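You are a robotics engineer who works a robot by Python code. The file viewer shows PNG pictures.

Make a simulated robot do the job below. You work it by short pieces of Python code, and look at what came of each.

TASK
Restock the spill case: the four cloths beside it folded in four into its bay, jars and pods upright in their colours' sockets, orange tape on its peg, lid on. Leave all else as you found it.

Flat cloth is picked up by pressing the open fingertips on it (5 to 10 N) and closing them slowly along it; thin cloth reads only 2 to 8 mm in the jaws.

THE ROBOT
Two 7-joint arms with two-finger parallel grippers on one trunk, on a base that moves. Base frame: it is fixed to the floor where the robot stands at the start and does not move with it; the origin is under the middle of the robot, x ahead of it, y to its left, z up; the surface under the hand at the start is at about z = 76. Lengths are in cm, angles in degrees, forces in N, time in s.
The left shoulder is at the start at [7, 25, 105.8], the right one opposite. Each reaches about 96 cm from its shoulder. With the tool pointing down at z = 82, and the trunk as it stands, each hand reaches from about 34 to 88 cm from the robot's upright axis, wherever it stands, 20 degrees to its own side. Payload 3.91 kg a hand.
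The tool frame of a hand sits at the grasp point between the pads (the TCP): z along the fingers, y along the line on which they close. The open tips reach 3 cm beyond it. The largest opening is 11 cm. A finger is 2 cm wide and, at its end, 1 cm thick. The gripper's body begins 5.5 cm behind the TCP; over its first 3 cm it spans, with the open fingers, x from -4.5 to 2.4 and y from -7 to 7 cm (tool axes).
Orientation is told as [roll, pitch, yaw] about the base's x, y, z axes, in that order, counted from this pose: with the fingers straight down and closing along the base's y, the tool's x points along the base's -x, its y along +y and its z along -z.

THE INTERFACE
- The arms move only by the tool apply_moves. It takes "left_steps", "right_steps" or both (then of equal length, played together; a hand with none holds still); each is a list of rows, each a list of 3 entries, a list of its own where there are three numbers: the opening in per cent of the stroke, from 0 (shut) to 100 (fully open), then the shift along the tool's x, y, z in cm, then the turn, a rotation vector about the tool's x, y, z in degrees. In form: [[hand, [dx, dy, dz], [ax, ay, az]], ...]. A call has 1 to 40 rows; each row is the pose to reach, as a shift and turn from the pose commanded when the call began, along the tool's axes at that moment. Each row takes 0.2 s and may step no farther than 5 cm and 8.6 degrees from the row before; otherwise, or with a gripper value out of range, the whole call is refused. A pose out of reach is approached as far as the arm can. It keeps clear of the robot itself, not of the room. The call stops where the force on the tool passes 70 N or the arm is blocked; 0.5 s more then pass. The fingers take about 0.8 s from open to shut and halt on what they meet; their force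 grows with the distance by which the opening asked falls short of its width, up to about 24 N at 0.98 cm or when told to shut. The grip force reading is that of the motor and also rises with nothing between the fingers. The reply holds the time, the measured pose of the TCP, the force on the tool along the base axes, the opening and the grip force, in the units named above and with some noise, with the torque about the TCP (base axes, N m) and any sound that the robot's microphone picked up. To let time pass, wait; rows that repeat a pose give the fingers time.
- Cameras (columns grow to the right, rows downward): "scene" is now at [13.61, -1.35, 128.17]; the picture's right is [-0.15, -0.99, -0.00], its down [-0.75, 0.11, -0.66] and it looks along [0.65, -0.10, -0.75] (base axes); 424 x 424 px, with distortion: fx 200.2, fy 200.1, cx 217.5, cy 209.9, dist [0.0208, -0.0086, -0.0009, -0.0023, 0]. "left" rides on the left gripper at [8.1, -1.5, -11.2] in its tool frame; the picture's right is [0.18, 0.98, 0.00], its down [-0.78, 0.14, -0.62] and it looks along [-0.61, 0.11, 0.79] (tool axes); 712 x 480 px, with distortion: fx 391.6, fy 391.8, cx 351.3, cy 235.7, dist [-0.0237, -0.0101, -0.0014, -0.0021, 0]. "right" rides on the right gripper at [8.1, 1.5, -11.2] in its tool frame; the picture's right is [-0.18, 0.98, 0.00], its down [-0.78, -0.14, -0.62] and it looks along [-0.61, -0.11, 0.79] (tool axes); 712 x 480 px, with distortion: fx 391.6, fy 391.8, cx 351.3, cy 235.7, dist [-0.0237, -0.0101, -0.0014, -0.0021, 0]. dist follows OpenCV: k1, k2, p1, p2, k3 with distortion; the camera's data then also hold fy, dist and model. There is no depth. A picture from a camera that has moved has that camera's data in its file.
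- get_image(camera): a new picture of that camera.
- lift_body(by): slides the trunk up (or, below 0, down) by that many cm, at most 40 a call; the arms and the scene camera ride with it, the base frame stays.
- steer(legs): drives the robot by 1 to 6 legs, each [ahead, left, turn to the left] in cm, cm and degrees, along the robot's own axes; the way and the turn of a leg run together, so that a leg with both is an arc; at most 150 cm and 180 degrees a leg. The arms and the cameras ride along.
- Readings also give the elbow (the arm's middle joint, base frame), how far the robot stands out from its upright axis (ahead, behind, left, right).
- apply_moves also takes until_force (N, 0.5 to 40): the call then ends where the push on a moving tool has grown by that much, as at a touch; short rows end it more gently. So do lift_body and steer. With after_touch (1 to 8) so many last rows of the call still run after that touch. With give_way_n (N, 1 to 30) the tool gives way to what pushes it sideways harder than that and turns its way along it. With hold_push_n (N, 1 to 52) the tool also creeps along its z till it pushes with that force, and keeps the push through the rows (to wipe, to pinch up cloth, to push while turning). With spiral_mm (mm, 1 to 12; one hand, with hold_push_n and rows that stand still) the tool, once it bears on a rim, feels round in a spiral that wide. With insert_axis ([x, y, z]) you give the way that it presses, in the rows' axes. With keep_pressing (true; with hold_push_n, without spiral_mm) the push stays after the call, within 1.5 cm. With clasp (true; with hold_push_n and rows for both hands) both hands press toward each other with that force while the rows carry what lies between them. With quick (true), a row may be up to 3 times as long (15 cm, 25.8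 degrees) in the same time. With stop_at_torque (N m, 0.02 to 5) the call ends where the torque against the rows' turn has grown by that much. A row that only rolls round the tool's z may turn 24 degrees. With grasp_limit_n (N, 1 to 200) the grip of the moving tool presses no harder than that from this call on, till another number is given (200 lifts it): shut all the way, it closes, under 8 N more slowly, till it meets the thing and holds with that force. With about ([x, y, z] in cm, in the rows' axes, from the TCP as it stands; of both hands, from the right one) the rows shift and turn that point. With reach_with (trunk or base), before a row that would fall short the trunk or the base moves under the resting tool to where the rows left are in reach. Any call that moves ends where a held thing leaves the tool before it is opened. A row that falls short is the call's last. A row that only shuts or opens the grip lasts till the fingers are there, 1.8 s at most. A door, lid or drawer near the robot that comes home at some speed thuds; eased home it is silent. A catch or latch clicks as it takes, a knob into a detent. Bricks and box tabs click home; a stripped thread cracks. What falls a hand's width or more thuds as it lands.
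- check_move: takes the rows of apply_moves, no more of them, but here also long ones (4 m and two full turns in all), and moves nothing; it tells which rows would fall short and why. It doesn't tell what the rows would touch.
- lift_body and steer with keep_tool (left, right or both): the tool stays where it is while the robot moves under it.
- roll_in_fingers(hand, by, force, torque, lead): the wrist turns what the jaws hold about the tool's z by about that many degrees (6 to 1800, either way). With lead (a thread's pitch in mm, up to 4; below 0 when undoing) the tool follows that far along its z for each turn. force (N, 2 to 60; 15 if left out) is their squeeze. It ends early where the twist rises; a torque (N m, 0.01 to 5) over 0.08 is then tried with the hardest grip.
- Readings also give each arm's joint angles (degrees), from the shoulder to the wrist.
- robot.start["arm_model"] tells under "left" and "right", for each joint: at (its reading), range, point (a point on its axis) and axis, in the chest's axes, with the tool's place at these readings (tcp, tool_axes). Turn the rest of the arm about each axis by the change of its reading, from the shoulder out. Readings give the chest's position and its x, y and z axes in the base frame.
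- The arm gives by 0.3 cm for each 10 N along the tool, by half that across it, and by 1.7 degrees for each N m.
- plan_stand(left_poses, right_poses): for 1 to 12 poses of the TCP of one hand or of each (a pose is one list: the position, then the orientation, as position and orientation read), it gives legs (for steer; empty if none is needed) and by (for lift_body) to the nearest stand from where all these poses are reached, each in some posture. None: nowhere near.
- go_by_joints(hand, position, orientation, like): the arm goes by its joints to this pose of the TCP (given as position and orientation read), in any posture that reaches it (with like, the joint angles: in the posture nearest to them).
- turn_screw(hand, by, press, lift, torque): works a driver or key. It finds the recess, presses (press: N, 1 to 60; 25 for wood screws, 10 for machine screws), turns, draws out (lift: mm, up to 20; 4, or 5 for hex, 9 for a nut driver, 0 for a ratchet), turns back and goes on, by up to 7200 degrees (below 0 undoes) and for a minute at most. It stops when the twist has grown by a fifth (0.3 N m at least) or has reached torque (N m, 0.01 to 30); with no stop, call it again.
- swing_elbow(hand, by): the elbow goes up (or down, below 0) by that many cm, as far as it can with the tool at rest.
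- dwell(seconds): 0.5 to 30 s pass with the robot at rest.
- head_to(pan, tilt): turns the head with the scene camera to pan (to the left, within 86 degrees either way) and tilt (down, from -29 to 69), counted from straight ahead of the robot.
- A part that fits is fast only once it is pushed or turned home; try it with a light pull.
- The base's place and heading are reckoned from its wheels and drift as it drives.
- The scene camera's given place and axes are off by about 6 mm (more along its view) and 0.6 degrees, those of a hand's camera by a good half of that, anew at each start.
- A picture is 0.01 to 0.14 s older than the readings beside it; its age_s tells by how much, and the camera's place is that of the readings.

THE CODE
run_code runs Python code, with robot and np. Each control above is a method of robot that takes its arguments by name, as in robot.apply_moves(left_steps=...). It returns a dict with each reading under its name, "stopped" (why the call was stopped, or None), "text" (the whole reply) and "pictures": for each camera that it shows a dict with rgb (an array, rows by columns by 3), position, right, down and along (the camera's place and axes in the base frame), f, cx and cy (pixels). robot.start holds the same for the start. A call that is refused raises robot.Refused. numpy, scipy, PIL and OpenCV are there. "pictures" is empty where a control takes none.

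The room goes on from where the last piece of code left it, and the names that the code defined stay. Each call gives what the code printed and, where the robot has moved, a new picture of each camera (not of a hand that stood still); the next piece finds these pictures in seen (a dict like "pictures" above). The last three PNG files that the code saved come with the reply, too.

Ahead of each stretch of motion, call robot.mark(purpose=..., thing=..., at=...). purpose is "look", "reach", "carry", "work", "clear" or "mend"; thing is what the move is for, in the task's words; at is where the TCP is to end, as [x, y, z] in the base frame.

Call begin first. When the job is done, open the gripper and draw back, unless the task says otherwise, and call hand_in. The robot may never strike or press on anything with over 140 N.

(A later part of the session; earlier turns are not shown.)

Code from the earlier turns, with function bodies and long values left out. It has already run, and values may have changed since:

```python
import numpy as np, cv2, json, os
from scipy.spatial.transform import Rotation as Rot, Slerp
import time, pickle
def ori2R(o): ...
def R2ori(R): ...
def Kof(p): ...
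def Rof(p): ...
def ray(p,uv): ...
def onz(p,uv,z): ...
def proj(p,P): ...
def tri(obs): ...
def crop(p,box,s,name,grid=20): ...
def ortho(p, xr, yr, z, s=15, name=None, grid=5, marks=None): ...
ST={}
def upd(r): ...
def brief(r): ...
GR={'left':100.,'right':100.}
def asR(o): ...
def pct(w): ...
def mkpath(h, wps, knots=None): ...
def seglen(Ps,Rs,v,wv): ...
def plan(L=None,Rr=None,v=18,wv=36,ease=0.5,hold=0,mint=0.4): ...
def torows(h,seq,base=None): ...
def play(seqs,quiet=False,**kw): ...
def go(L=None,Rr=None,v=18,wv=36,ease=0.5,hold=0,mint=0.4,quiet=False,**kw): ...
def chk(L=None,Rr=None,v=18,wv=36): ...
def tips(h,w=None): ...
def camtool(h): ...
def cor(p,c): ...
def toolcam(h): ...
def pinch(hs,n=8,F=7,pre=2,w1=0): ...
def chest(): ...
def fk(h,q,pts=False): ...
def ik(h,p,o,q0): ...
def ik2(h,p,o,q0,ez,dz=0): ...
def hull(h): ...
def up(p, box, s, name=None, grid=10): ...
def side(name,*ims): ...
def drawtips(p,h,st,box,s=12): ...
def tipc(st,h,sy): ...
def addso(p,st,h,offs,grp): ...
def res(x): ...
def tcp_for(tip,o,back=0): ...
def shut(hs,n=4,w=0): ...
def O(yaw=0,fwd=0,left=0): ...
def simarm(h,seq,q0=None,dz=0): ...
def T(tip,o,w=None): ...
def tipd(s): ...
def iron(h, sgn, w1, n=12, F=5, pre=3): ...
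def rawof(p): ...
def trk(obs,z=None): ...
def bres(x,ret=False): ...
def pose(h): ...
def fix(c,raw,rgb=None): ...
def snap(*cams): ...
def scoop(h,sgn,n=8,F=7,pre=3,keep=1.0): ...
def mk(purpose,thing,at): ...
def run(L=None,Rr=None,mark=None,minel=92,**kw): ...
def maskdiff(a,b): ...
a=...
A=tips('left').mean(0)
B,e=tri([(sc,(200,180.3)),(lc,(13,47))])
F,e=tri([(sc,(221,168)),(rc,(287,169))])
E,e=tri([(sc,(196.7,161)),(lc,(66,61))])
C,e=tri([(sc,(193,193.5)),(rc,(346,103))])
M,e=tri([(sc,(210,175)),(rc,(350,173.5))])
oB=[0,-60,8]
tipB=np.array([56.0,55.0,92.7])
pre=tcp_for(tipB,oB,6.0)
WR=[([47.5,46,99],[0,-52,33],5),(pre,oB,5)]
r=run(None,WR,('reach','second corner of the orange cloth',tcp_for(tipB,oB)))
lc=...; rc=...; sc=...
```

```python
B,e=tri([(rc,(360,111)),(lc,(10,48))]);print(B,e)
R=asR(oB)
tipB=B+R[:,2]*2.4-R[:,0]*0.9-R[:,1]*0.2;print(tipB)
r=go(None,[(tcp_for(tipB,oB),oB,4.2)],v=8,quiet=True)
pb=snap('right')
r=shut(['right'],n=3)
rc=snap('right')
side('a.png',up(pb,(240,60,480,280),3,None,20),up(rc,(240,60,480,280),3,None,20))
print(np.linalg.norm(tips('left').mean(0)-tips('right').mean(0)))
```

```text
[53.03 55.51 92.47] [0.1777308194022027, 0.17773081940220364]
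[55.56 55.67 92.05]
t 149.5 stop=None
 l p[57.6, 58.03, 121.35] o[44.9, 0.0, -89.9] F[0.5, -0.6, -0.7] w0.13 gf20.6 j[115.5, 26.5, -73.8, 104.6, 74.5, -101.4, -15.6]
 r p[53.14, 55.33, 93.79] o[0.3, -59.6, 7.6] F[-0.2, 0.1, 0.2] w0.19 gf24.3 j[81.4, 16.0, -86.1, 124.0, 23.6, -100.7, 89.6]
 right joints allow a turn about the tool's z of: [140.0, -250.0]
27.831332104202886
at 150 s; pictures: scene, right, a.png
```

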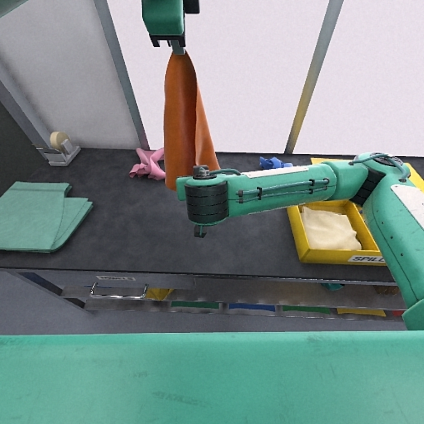

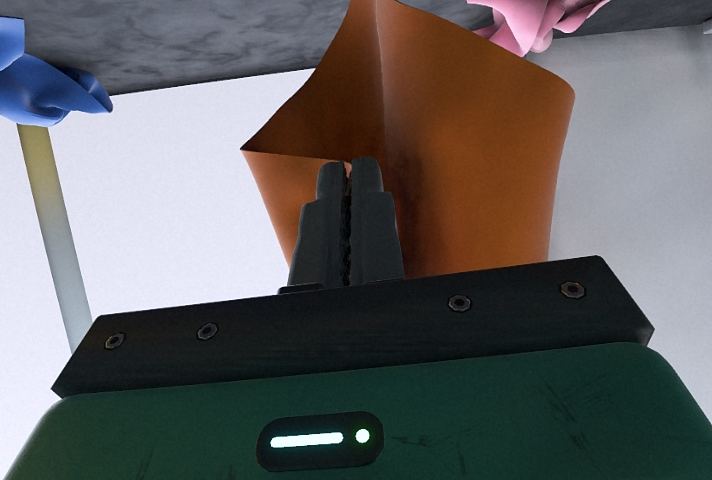

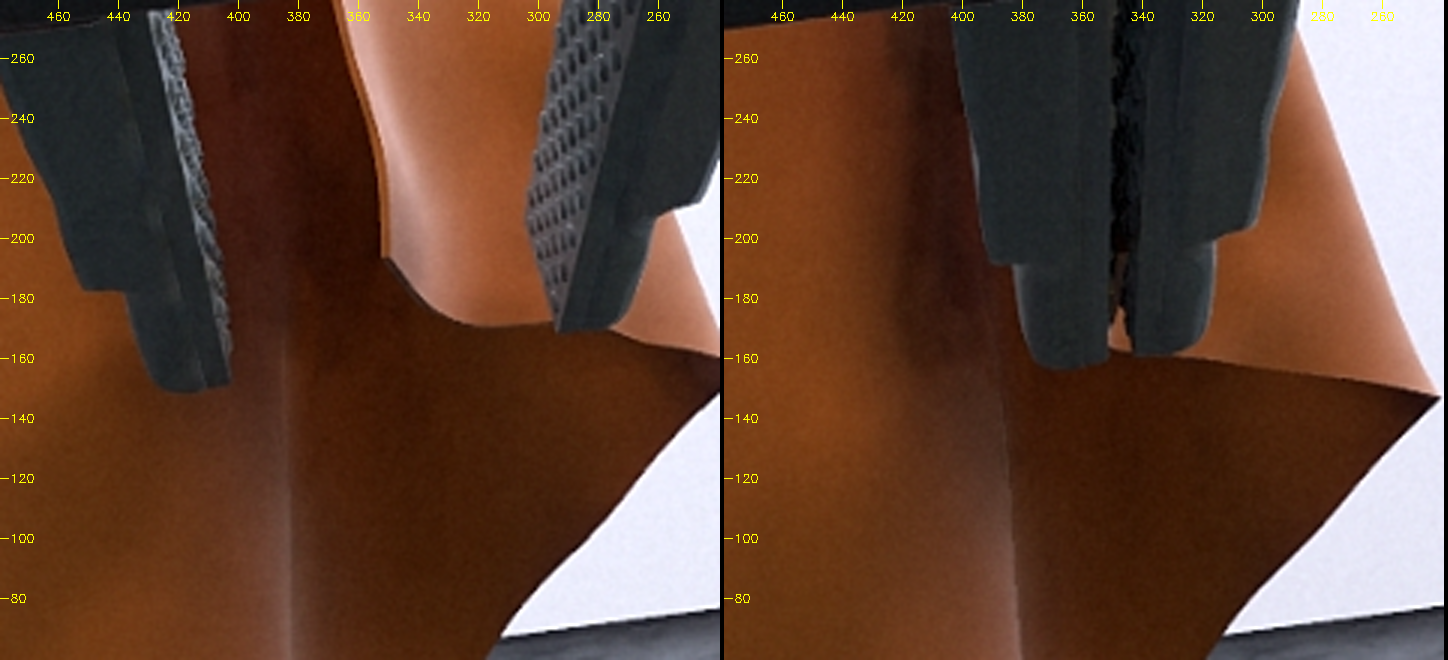

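```python
WL=[T([66,62.8,115.5],O(-90,40)),T([73,65.5,108.6],O(-90,32))]
WR=[T([64,46.5,97.5],O(0,52)@Rot.from_euler('z',-42,degrees=True).as_matrix()),T([73,38.5,107.2],O(88,32))]
s=plan(WL,WR);print(tipd(s))
if tipd(s).max()<27.85:
    r=run(WL,WR,('work','spread the orange cloth',WR[-1][0]),ease=0.7)
    sc=snap('scene');crop(sc,(110,40,320,230),5,'a.png')
```

```text
[27.59 26.92 26.05 25.35 24.86 24.53 24.3  24.21 24.3  24.58 25.04 25.65 26.37 26.87 27.04]
rows 15 every row is in reach
left end q [104.  30. -79.  85.  74. -91. -36.] min elbow z 114.8
right end q [109.  29. -88.  86.  79. -85. -31.] min elbow z 100.2
t 155.6 stop=None
 l p[71.16, 65.49, 111.0] o[32.4, 0.0, -90.2] F[0.4, -0.3, -0.3] w0.13 gf20.3 j[103.7, 30.4, -77.6, 87.4, 73.6, -91.8, -34.9]
 r p[71.58, 38.49, 110.08] o[-32.4, -1.2, 88.3] F[-0.8, -0.6, -0.4] w0.19 gf23.7 j[109.0, 29.1, -87.1, 86.3, 78.5, -85.2, -31.0]
 left joints allow a turn about the tool's z of: [130.0, -220.0] | right joints allow a turn about the tool's z of: [210.0, -140.0]
at 156 s; pictures: scene, right, left, a.png
```

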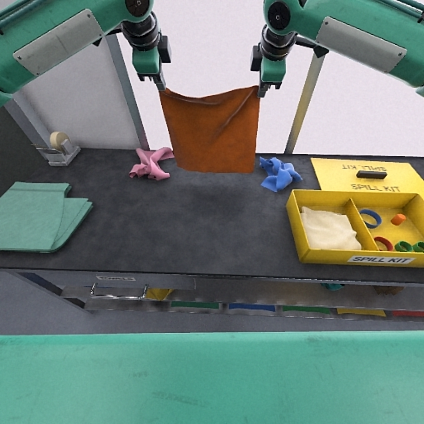

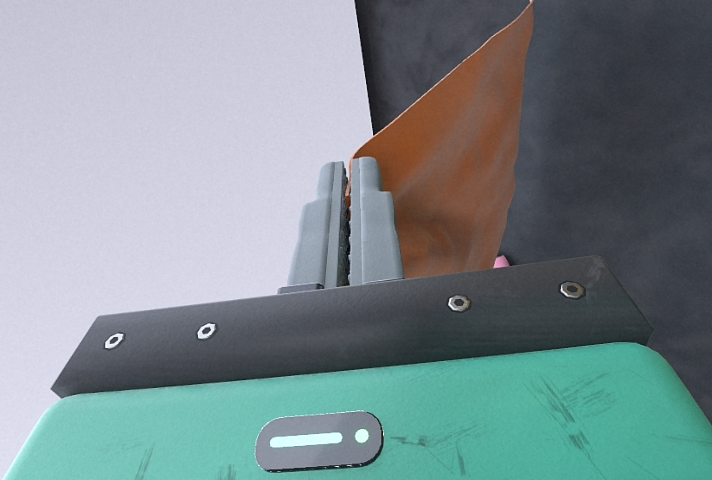

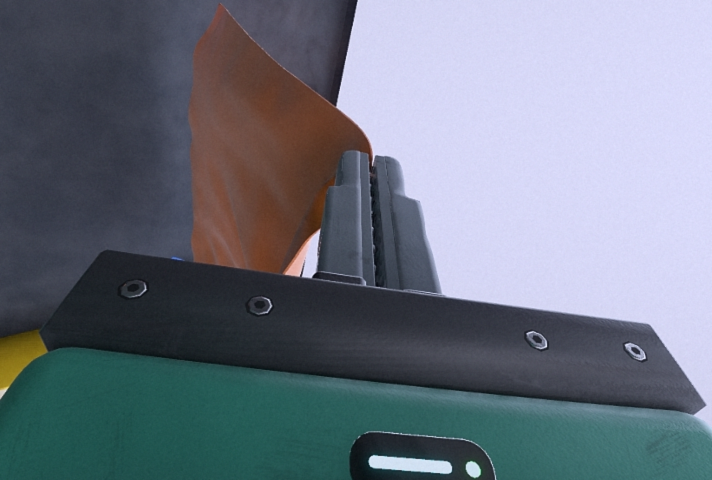

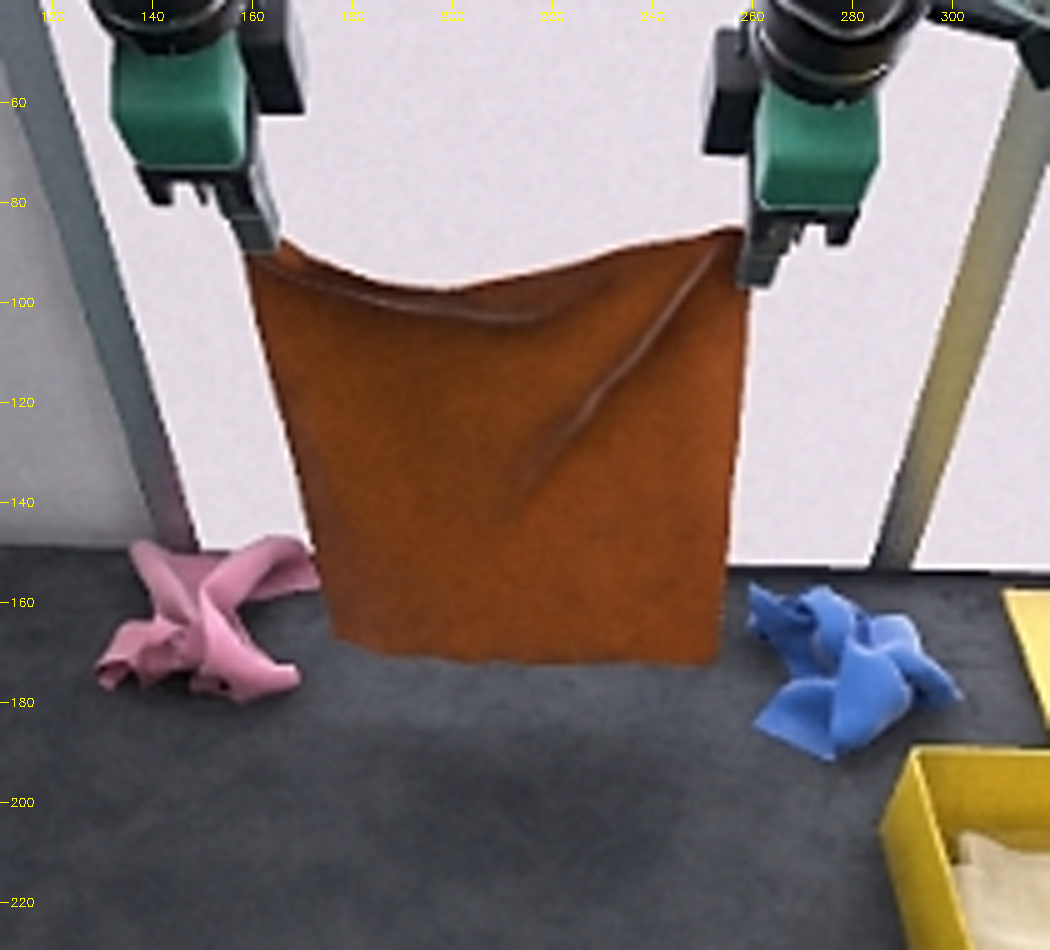

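```python
def laypath(yl,yr,dl,dr,x0=73):
    # dl, dr: how deep each corner sits in the jaws
    base=[(-2.5,103.6,30,(0,1)),(-15.5,90.3,24,(-.7,.7)),(-26.5,81.6,18,(-.9,.4)),(-30.5,79.6,15,(-1,.1))]
    L=[T([x0+x-dl*u[0],yl,z-dl*u[1]],O(-90,f)) for x,z,f,u in base]
    R=[T([x0+x-dr*u[0],yr,z-dr*u[1]],O(90,f)) for x,z,f,u in base]
    return L,R
WL,WR=laypath(66.3,38.8,0.9,2.4)
r=run(WL,WR,('work','lay the orange cloth flat',WR[-1][0]),v=14)
sc,lc,rc=snap('scene','left','right')
ortho(sc,(36,80),(30,74),76.2,s=22,name='a.png',grid=2,marks=[tips('left').mean(0),tips('right').mean(0)])
```

```text
rows 15 every row is in reach
left end q [ 80.  45. -89. 136.  66. -91.   1.] min elbow z 100.7
right end q [ 90.  40. -99. 132.  68. -84.   4.] min elbow z 105.3
t 161.4 stop=None
 l p[42.2, 66.46, 82.37] o[14.6, 0.0, -90.2] F[0.4, -1.0, -0.2] w0.13 gf20.4 j[80.9, 45.6, -89.7, 137.4, 66.4, -91.0, 1.8]
 r p[44.18, 38.7, 82.56] o[-14.5, 0.0, 90.3] F[-0.8, -0.5, 0.0] w0.19 gf24.4 j[90.1, 40.6, -98.5, 132.7, 69.6, -84.4, 3.3]
 left joints allow a turn about the tool's z of: [180.0, -180.0] | right joints allow a turn about the tool's z of: [180.0, -180.0]
at 162 s; pictures: scene, right, left, a.png
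```

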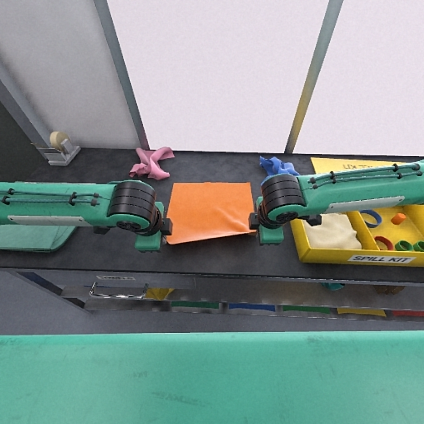

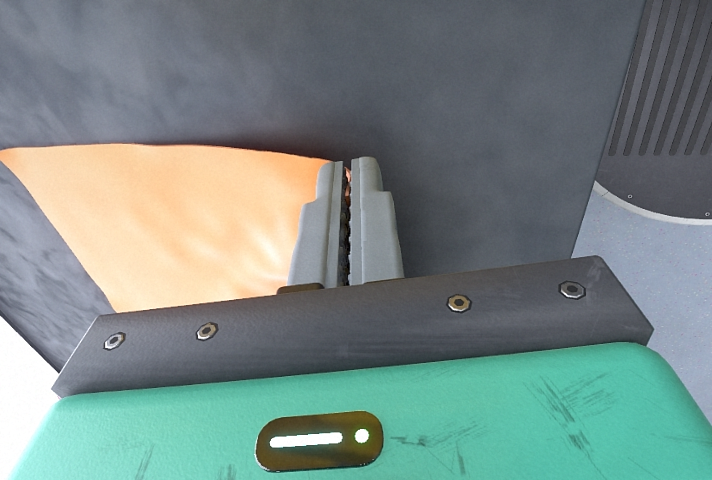

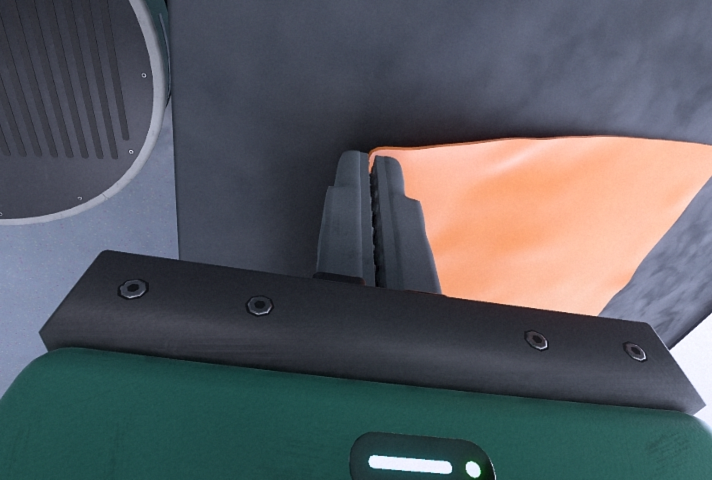

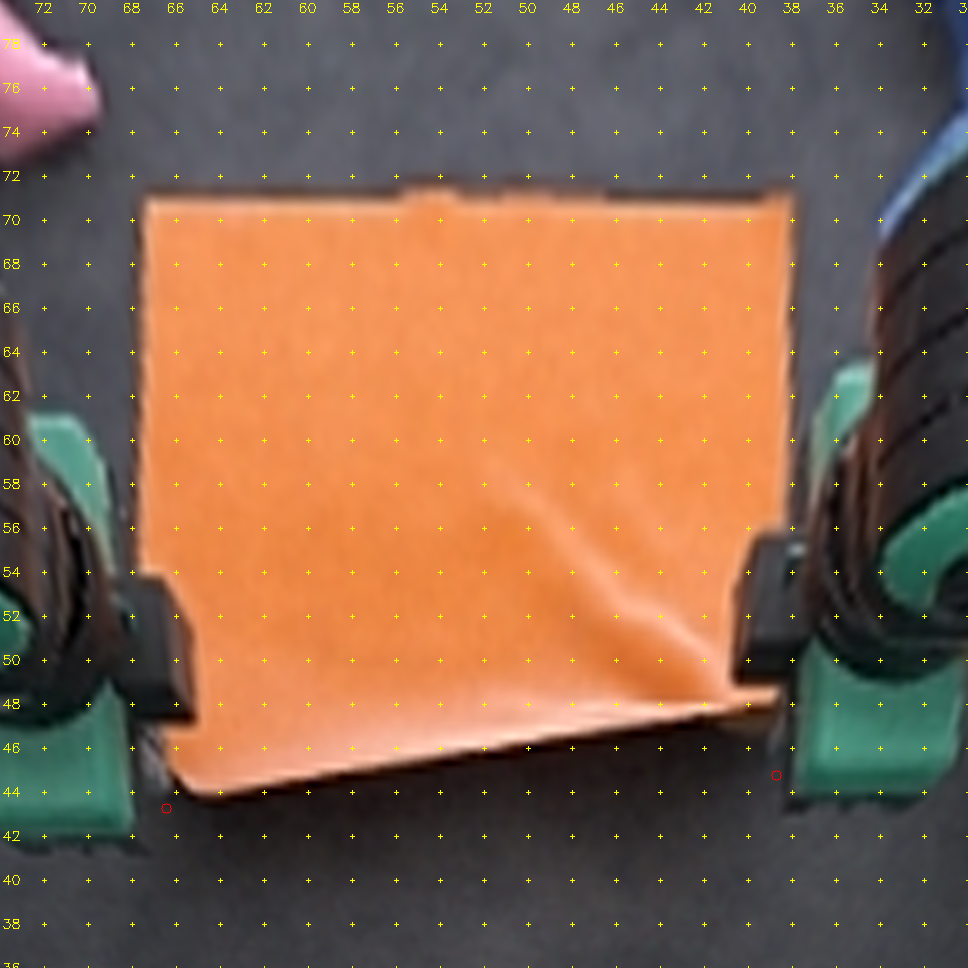

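```python
def foldpath(el,er):
    out=[]
    for h,e,yaw in(('left',el,-90),('right',er,90)):
        s=tips(h).mean(0);e=np.array(e,float)
        W=[]
        for u,z,f in((.2,84,10),(.5,86.3,0),(.83,82.5,-12),(1,77.4,-20)):
            q=s[:2]+(e-s[:2])*u;W.append(T([q[0],q[1],z],O(yaw,f)))
        out.append(W)
    return out
WL,WR=foldpath([69.8,66.5],[68.5,38.8])
r=run(WL,WR,('work','first fold of the orange cloth',WR[-1][0]),v=12)
sc,lc,rc=snap('scene','left','right')
m=[tips('left').mean(0),tips('right').mean(0)]
side('a.png',ortho(lc,(54,76),(56,72),76.2,s=32),ortho(rc,(54,76),(33,49),76.2,s=32))
ortho(sc,(50,78),(32,74),76.2,s=22,name='b.png',grid=2,marks=m)
```

```text
rows 12 every row is in reach
left end q [  83.   17.  -87.   51.   96. -103.  -54.] min elbow z 100.7
right end q [ 86.  15. -95.  53. 103. -99. -52.] min elbow z 102.7
t 165.5 stop=None
 l p[70.56, 66.6, 80.07] o[-19.9, 0.3, -89.9] F[0.3, -1.0, -0.3] w0.13 gf20.3 j[82.3, 18.1, -86.6, 54.2, 95.0, -102.4, -52.5]
 r p[69.68, 38.73, 80.61] o[19.6, 0.1, 89.9] F[-0.5, -0.5, 0.3] w0.19 gf23.9 j[85.8, 16.1, -93.4, 55.3, 101.3, -99.0, -50.6]
 left joints allow a turn about the tool's z of: [110.0, -220.0] | right joints allow a turn about the tool's z of: [230.0, -120.0]
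at 166 s; pictures: scene, right, left, a.png, b.png
```

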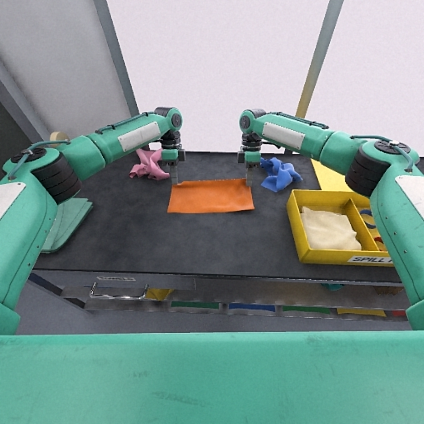

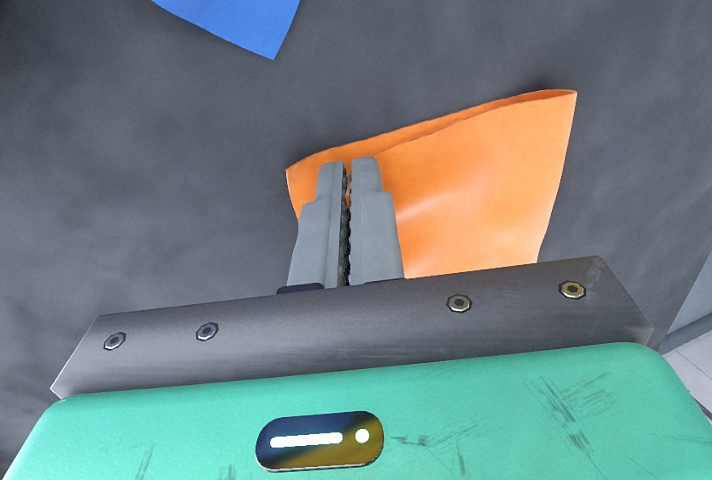

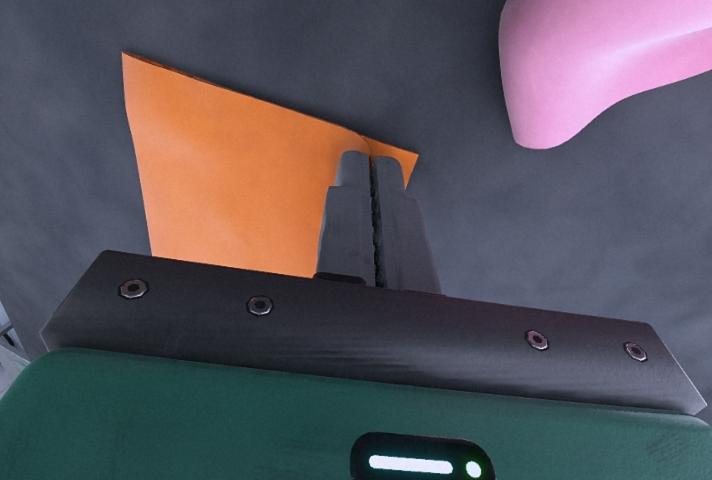

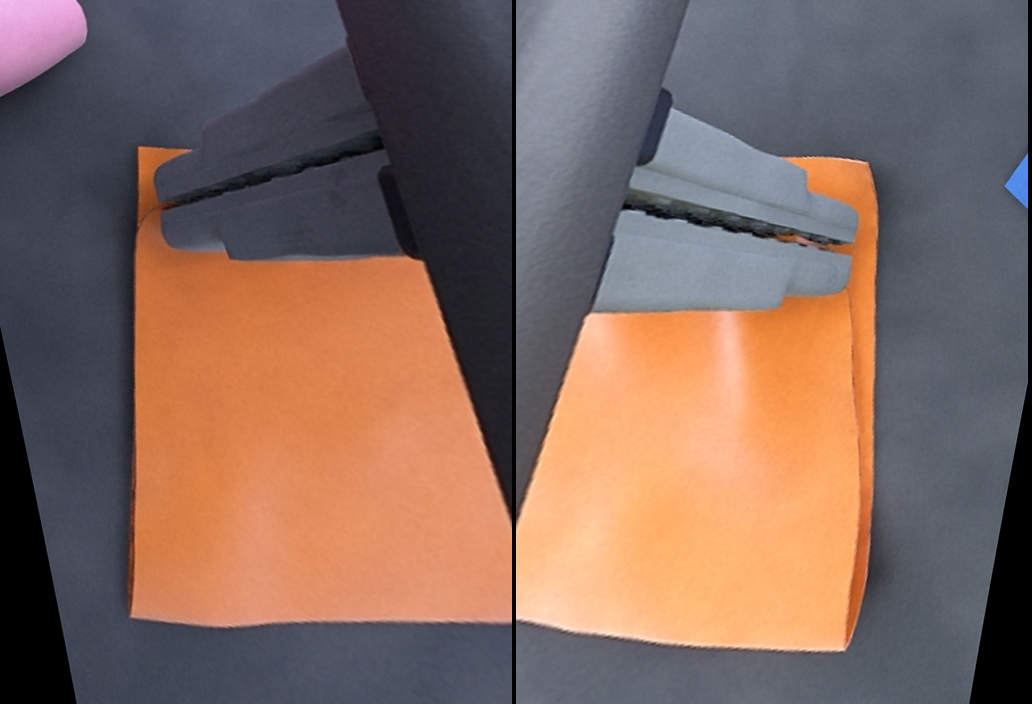

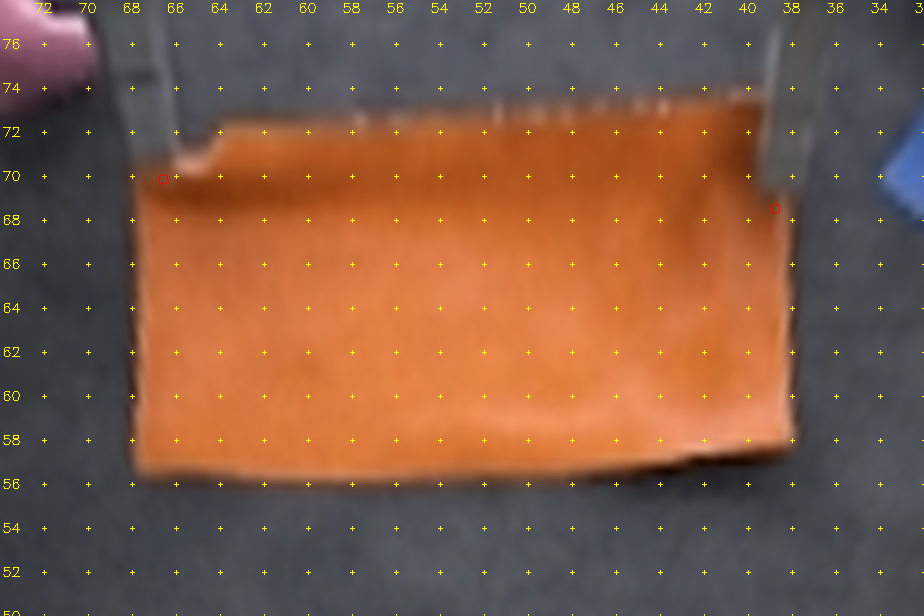

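```python
mk('clear','the orange cloth, folded once',[63.8,38.8,85])
tl,tr=tips('left').mean(0),tips('right').mean(0)
r=go([T(tl+[0.2,0,0.1],O(-90,-20),2.4)],[T(tr+[0.2,0,0.1],O(90,-20),2.4)],mint=0.5,ease=0.2,quiet=True)
WL=[T(tl+[1.5,0.3,3.5],O(-88,-16),3),T([73,73,86],O(-55,-3),4),T([76,83,87],O(-10,5),5)]
WR=[T(tr+[1.5,-0.3,3.5],O(88,-16),3),T([67,38.5,83.5],O(45,-6),3.5),T([63.8,38.6,81.5],O(0,0,2),3.6)]
r=run(WL,WR,None,v=14,wv=40)
sc,lc,rc=snap('scene','left','right');Ppink=lc
ortho(sc,(50,78),(32,74),76.4,s=22,name='a.png',grid=2)
ortho(rc,(54,76),(31,51),76.4,s=36,name='b.png',grid=2,marks=list(tips('right')))
ortho(lc,(68,94),(66,94),76.6,s=32,name='c.png',grid=2)
```

```text
rows 16 every row is in reach
left end q [ 90.  37. -84.  65.  85. -90.  18.] min elbow z 101.1
right end q [ 92.  31. -96.  89.  93. -83.  57.] min elbow z 102.9
t 171.2 stop=None
 l p[75.45, 83.01, 89.96] o[1.1, -4.8, -10.2] F[0.2, -0.4, -0.3] w5.02 gf0.0 j[90.1, 37.8, -84.9, 66.9, 85.3, -90.4, 19.1]
 r p[63.95, 38.44, 84.81] o[2.3, 0.0, 0.2] F[0.0, 0.2, -0.2] w3.39 gf0.1 j[93.4, 30.7, -97.7, 89.2, 94.0, -82.0, 57.4]
 left joints allow a turn about the tool's z of: [190.0, -150.0] | right joints allow a turn about the tool's z of: [110.0, -220.0]
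at 171 s; pictures: scene, right, left, a.png, b.png, c.png
```

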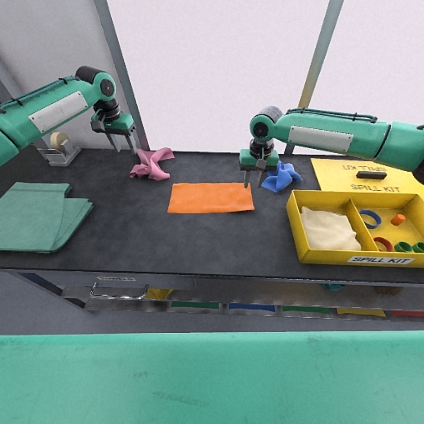

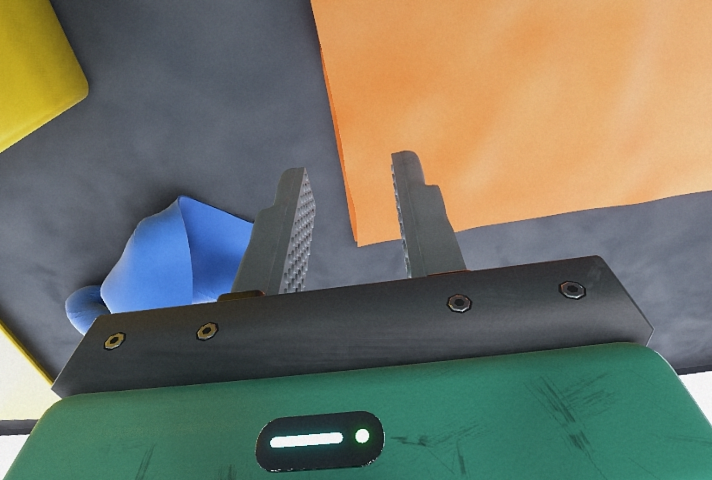

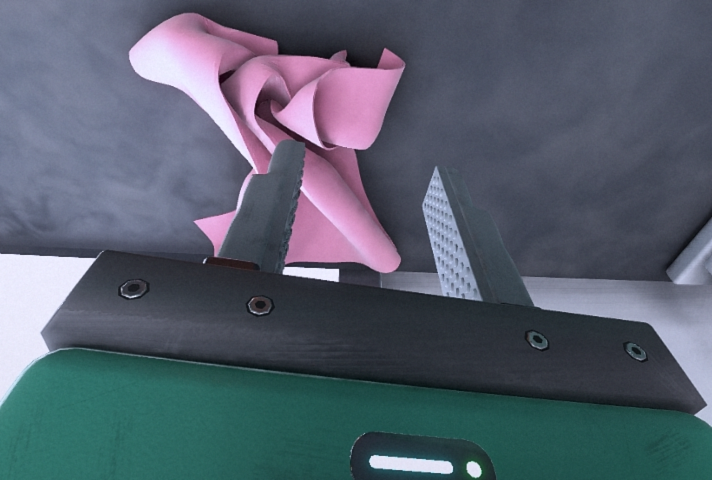

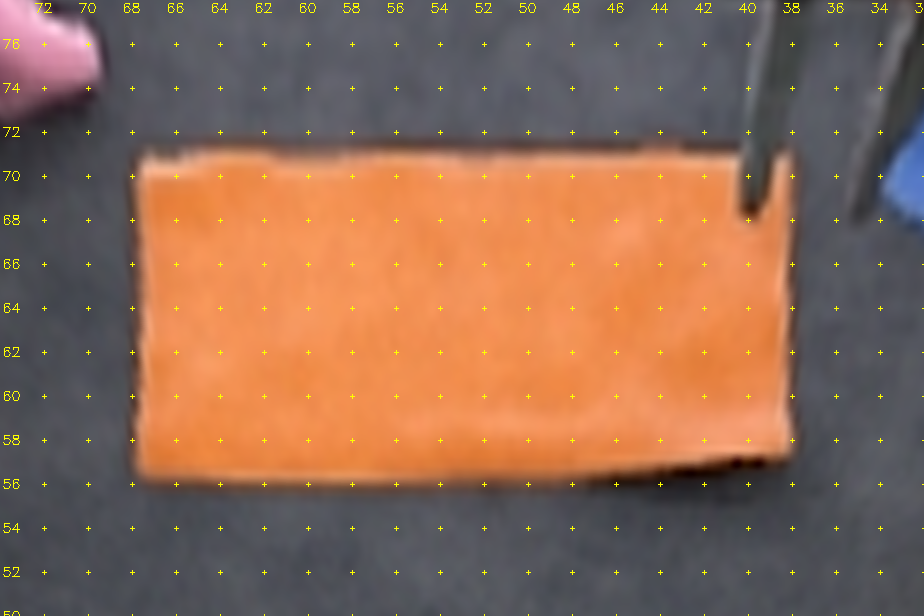

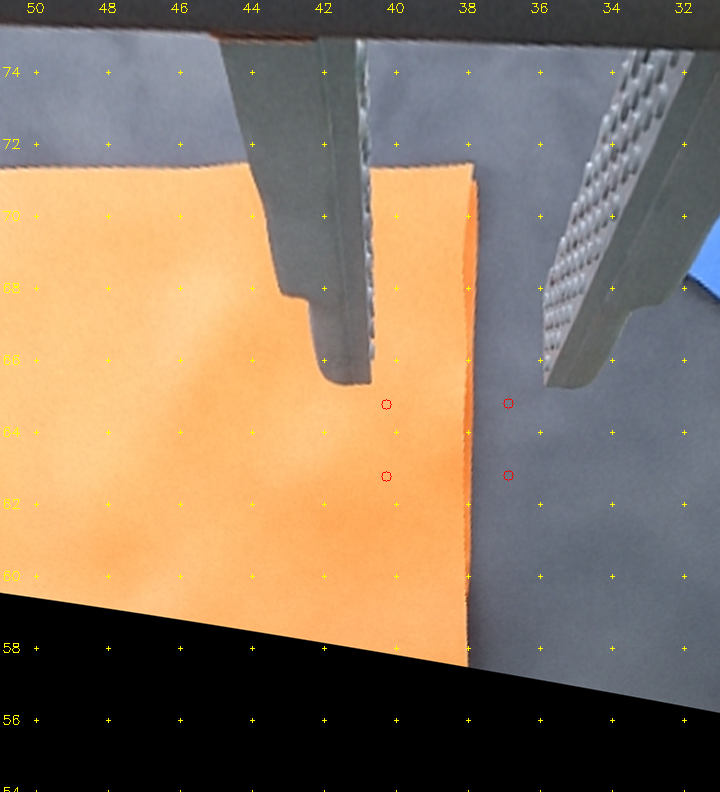

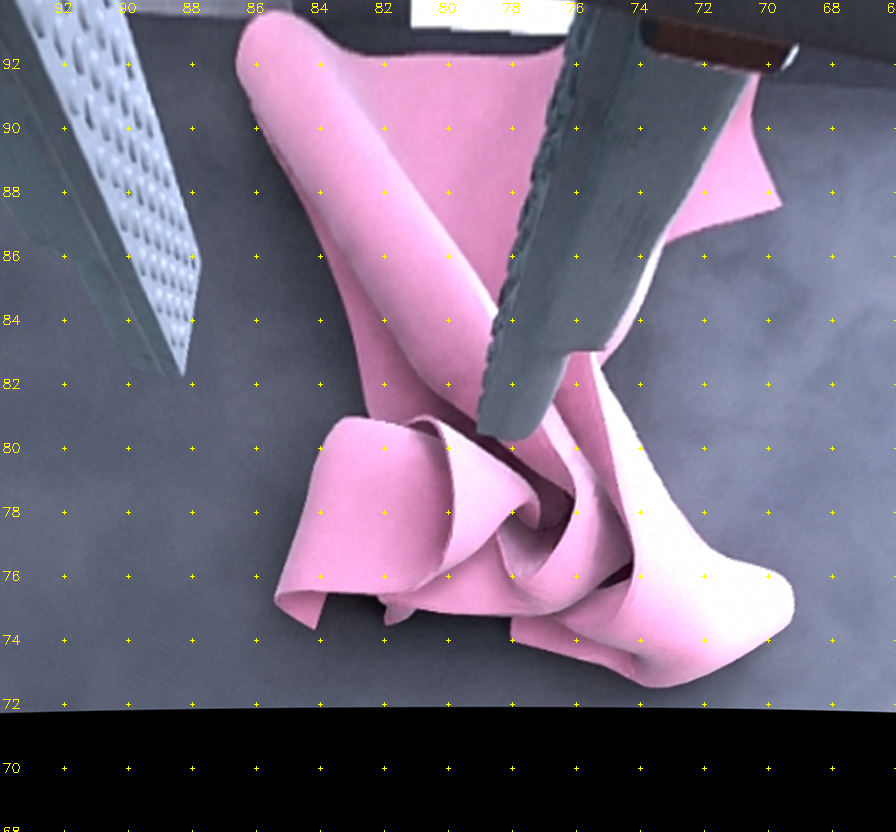

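```python
mk('reach','end of the folded orange cloth',[63.9,38.6,79.2])
r=go(None,[T([63.9,38.65,76.6],O(0,0,2))],v=8,quiet=True)
p1=snap('right')
mk('work','pinch the end of the orange cloth',[63.9,40.2,79.1])
r=scoop('right',+1)
rc=snap('right')
side('a.png',up(p1,(200,20,500,290),2.5,None,20),up(rc,(200,20,500,290),2.5,None,20))
```

```text
t 175.6 stop=None
 l p[75.42, 83.01, 89.92] o[1.1, -4.9, -10.2] F[0.2, -0.1, -0.2] w5.02 gf0.1 j[90.1, 37.7, -84.9, 66.8, 85.3, -90.3, 19.1]
 r p[64.14, 40.15, 79.47] o[1.4, -0.1, 0.1] F[0.3, -3.2, 6.4] w0.54 gf5.1 j[88.7, 27.8, -98.7, 86.8, 89.8, -79.2, 58.6]
 right joints allow a turn about the tool's z of: [110.0, -230.0]
at 176 s; pictures: scene, right, a.png
```

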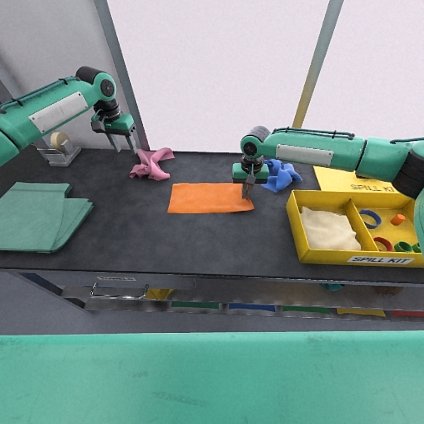

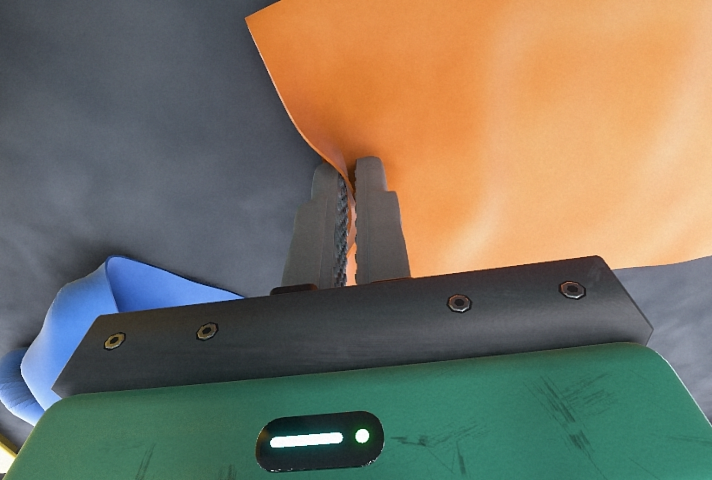

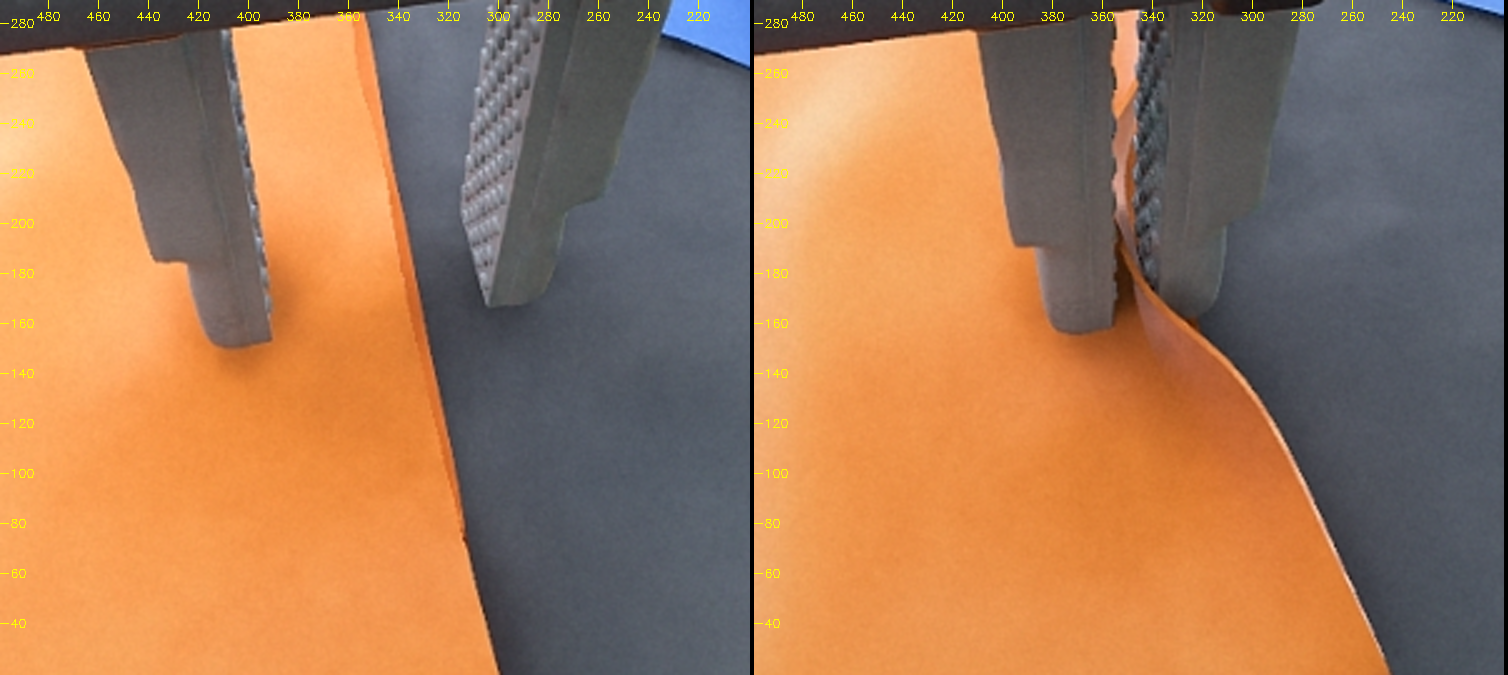

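```python
r=upd(robot.apply_moves(right_steps=[[8,[0,0,-0.12],[0,0,0]],[0,[0,0,-0.12],[0,0,0]],[0,[0,0,-0.12],[0,0,0]]]));brief(r)
def scoop(h,sgn,n=7,F=6,pre=3,keep=1.0):
    g=GR[h];w=g*.11
    rows=[[g,[0,0,0],[0,0,0]]]*pre
    for s in np.linspace(0,1,n+1)[1:]:
        ww=w+(0.95-w)*s
        rows.append([pct(ww),[0,float(sgn*keep*(w-ww)/2),0],[0,0,0]])
    r=upd(robot.apply_moves(**{h+'_steps':rows},hold_push_n=F));brief(r)
    GR[h]=0
    r=upd(robot.apply_moves(**{h+'_steps':[[0,[0,sgn*keep*0.3,-0.08],[0,0,0]]]*3}));brief(r);return r
def lift_strip():
    t=tips('right').mean(0)
    return [T(t+[0,2.5,6],O(0,0,8)),T([t[0]-1,t[1]+7,t[2]+19],O(0,0,22)),T([t[0]-5,t[1]+3,t[2]+32],O(0,0,32))]
if ST['right_grip_force']>15:
    W=lift_strip()
    r=run(None,W,('carry','the orange cloth into the bay',[48.5,12,83]),v=14,ease=0.7)
    sc,rc=snap('scene','right');crop(sc,(190,50,310,220),6,'a.png',10)
```

```text
t 181.1 stop=None
 l p[75.42, 83.01, 89.92] o[1.1, -4.9, -10.2] F[0.2, -0.1, -0.1] w5.02 gf0.1 j[90.1, 37.8, -84.9, 66.9, 85.3, -90.3, 19.1]
 r p[64.15, 40.13, 79.48] o[1.5, 0.0, 0.1] F[-0.6, -1.6, 4.4] w0.51 gf4.8 j[88.6, 27.8, -98.7, 86.8, 89.9, -79.2, 58.5]
 right joints allow a turn about the tool's z of: [110.0, -230.0]
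at 181 s; pictures: scene
```

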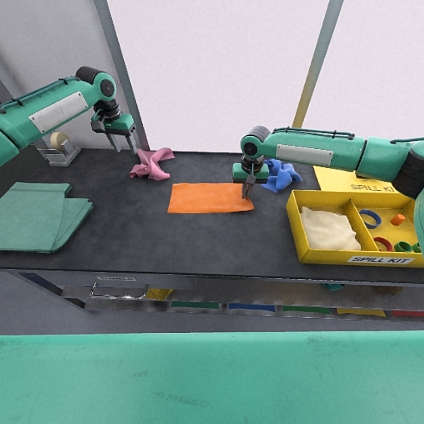

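```python
r=upd(robot.apply_moves(right_steps=[[0,[0,0.05,-0.22],[0,0,0]]]*3));brief(r)
if ST['right_grip_force']<15:
    r=upd(robot.apply_moves(right_steps=[[9,[0,0,0],[0,0,0]],[0,[0,0,0],[0,0,0]],[0,[0,0,0],[0,0,0]]]));brief(r)
rc=snap('right');up(rc,(200,20,500,290),3,'a.png',20)
```

```text
t 182.1 stop=None
 l p[75.44, 83.02, 89.91] o[1.1, -4.8, -10.2] F[0.3, -0.1, -0.2] w5.02 gf0.1 j[90.1, 37.8, -84.9, 66.9, 85.3, -90.3, 19.1]
 r p[64.05, 40.29, 79.54] o[2.0, 0.1, 0.2] F[0.0, -0.3, 0.7] w0.19 gf23.8 j[88.6, 27.9, -98.4, 87.0, 90.1, -79.0, 58.5]
 right joints allow a turn about the tool's z of: [110.0, -230.0]
at 182 s; pictures: scene, right, a.png
```

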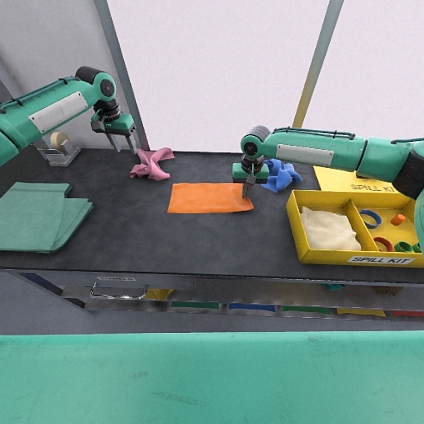

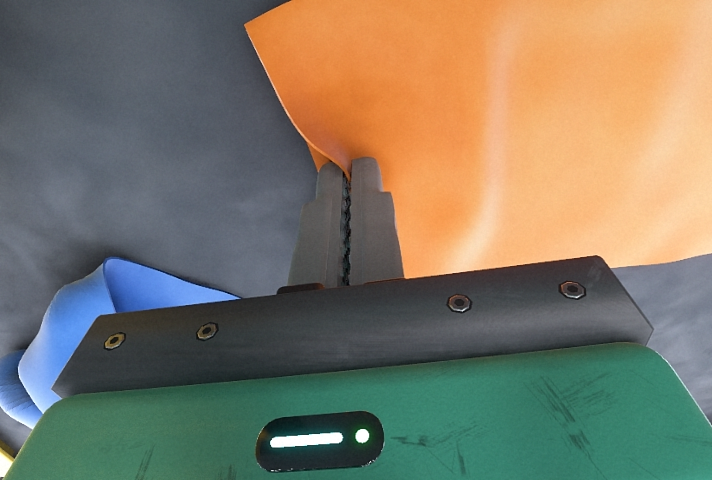

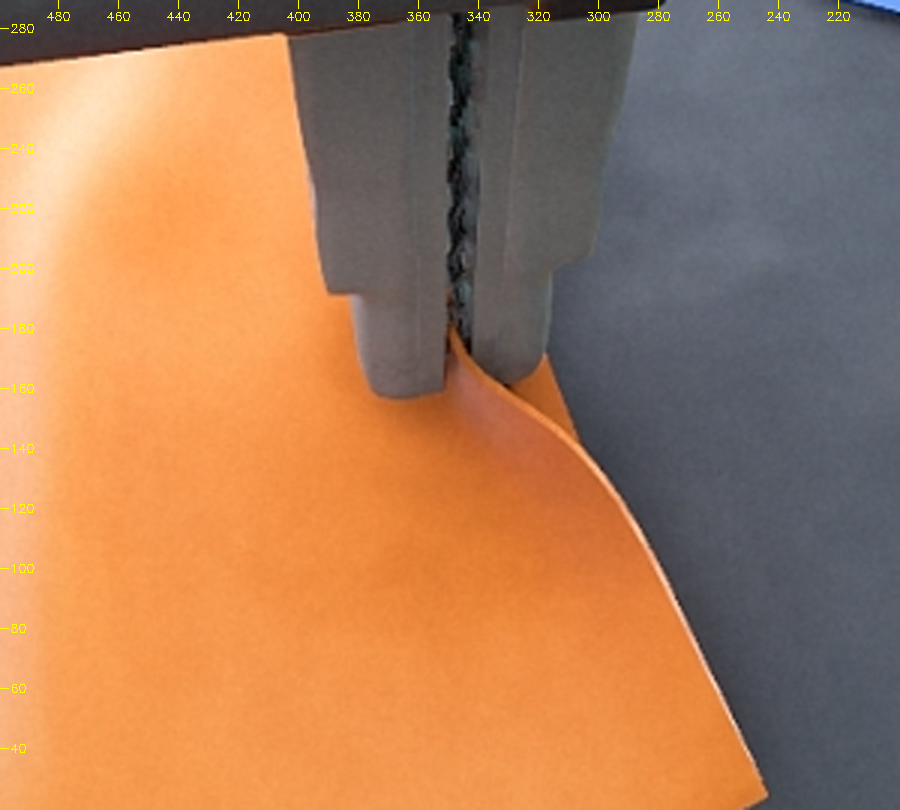

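```python
def scoop(h,sgn,n=8,F=7,pre=3,keep=1.0):
    g=GR[h];w=g*.11
    rows=[[g,[0,0,0],[0,0,0]]]*pre
    for s in np.linspace(0,1,n+1)[1:]:
        ww=w+(0.95-w)*s
        rows.append([pct(ww),[0,float(sgn*keep*(w-ww)/2),0],[0,0,0]])
    y=rows[-1][1][1]
    rows+=[[0,[0,y+sgn*0.1,0],[0,0,0]],[0,[0,y-sgn*0.25,0],[0,0,0]],[0,[0,y-sgn*0.5,0],[0,0,0]],[0,[0,y-sgn*0.5,0],[0,0,0]]]
    GR[h]=0
    r=upd(robot.apply_moves(**{h+'_steps':rows},hold_push_n=F));brief(r);return r
mk('mend','regrip both layers of the orange cloth',[63.9,41.3,79.1])
r=go(None,[T([63.9,40.1,77.1],O(0,0,2),1.2),T([63.9,39.2,77.3],O(0,0,2),4.7)],mint=0.8,ease=0.2,quiet=True)
r=go(None,[T([63.9,39.2,76.6],O(0,0,2))],mint=0.2,ease=0.2,quiet=True)
p1=snap('right');print(tips('right'))
up(p1,(200,20,500,290),3,'a.png',20)
ortho(p1,(54,76),(31,51),76.3,s=36,name='b.png',grid=2,marks=list(tips('right')))
```

```text
[[64.91 36.84 76.51]
 [62.91 36.84 76.51]
 [64.92 41.5  76.67]
 [62.92 41.51 76.67]]
at 184 s; pictures: scene, right, a.png, b.png
```

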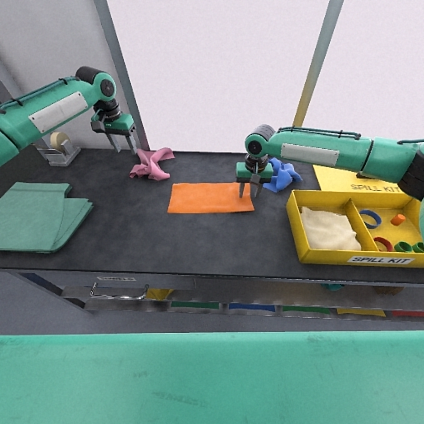

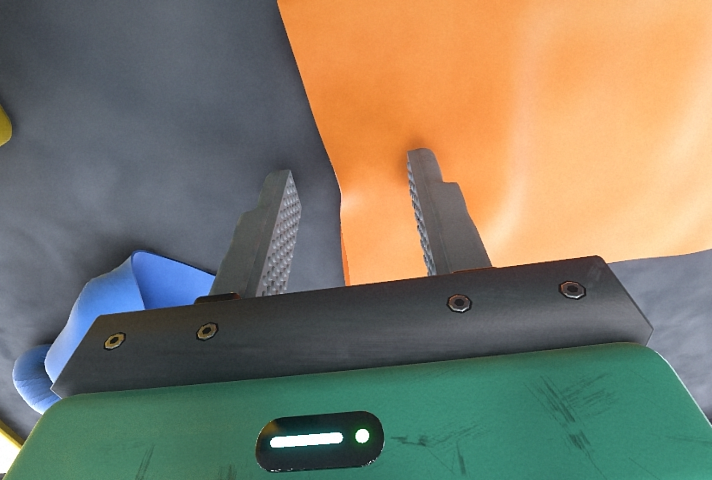

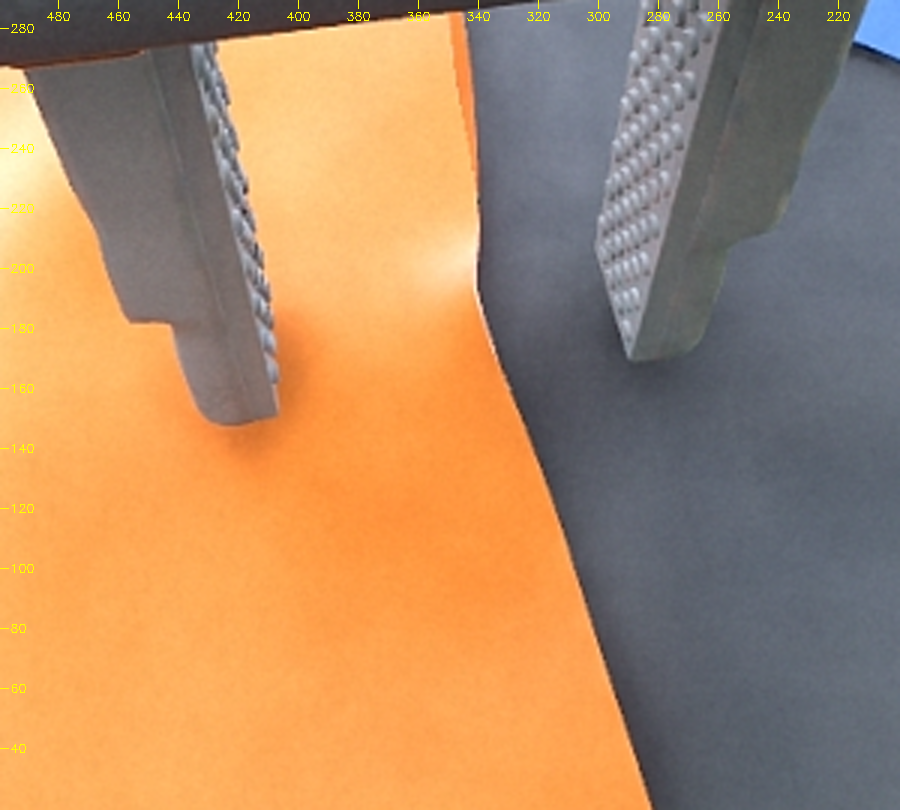

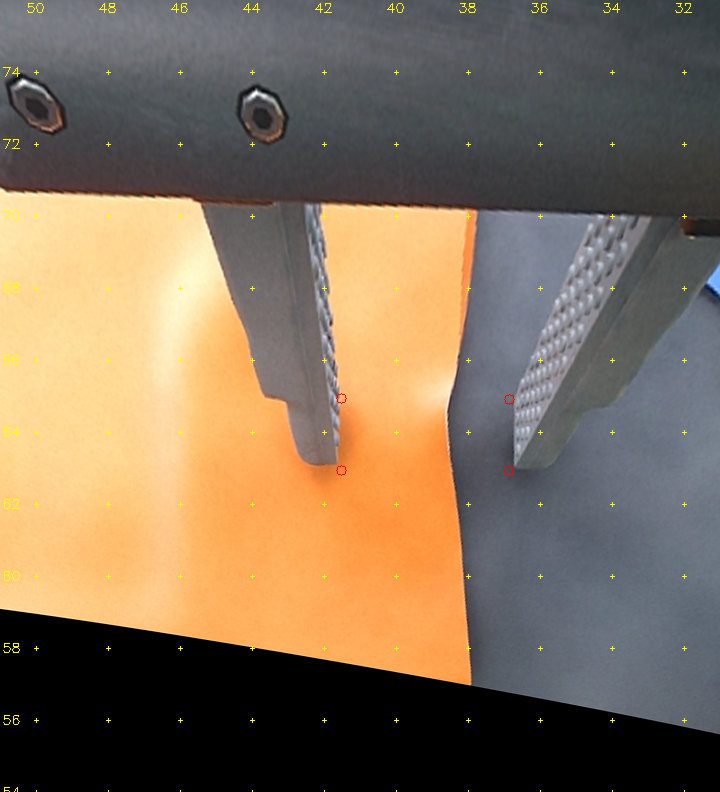

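```python
r=scoop('right',+1)
rc=snap('right');up(rc,(200,20,500,290),3,'a.png',20)
```

```text
t 187.5 stop=None
 l p[75.43, 83.09, 89.88] o[1.0, -4.9, -10.2] F[0.2, -0.2, -0.3] w5.02 gf0.2 j[90.1, 37.7, -84.9, 66.8, 85.3, -90.3, 19.1]
 r p[64.13, 40.72, 79.45] o[2.0, -0.2, 0.2] F[-0.5, 3.4, 6.1] w0.35 gf9.1 j[87.9, 27.5, -97.6, 86.7, 89.2, -79.3, 58.8]
 right joints allow a turn about the tool's z of: [110.0, -230.0]
at 188 s; pictures: scene, right, a.png
```

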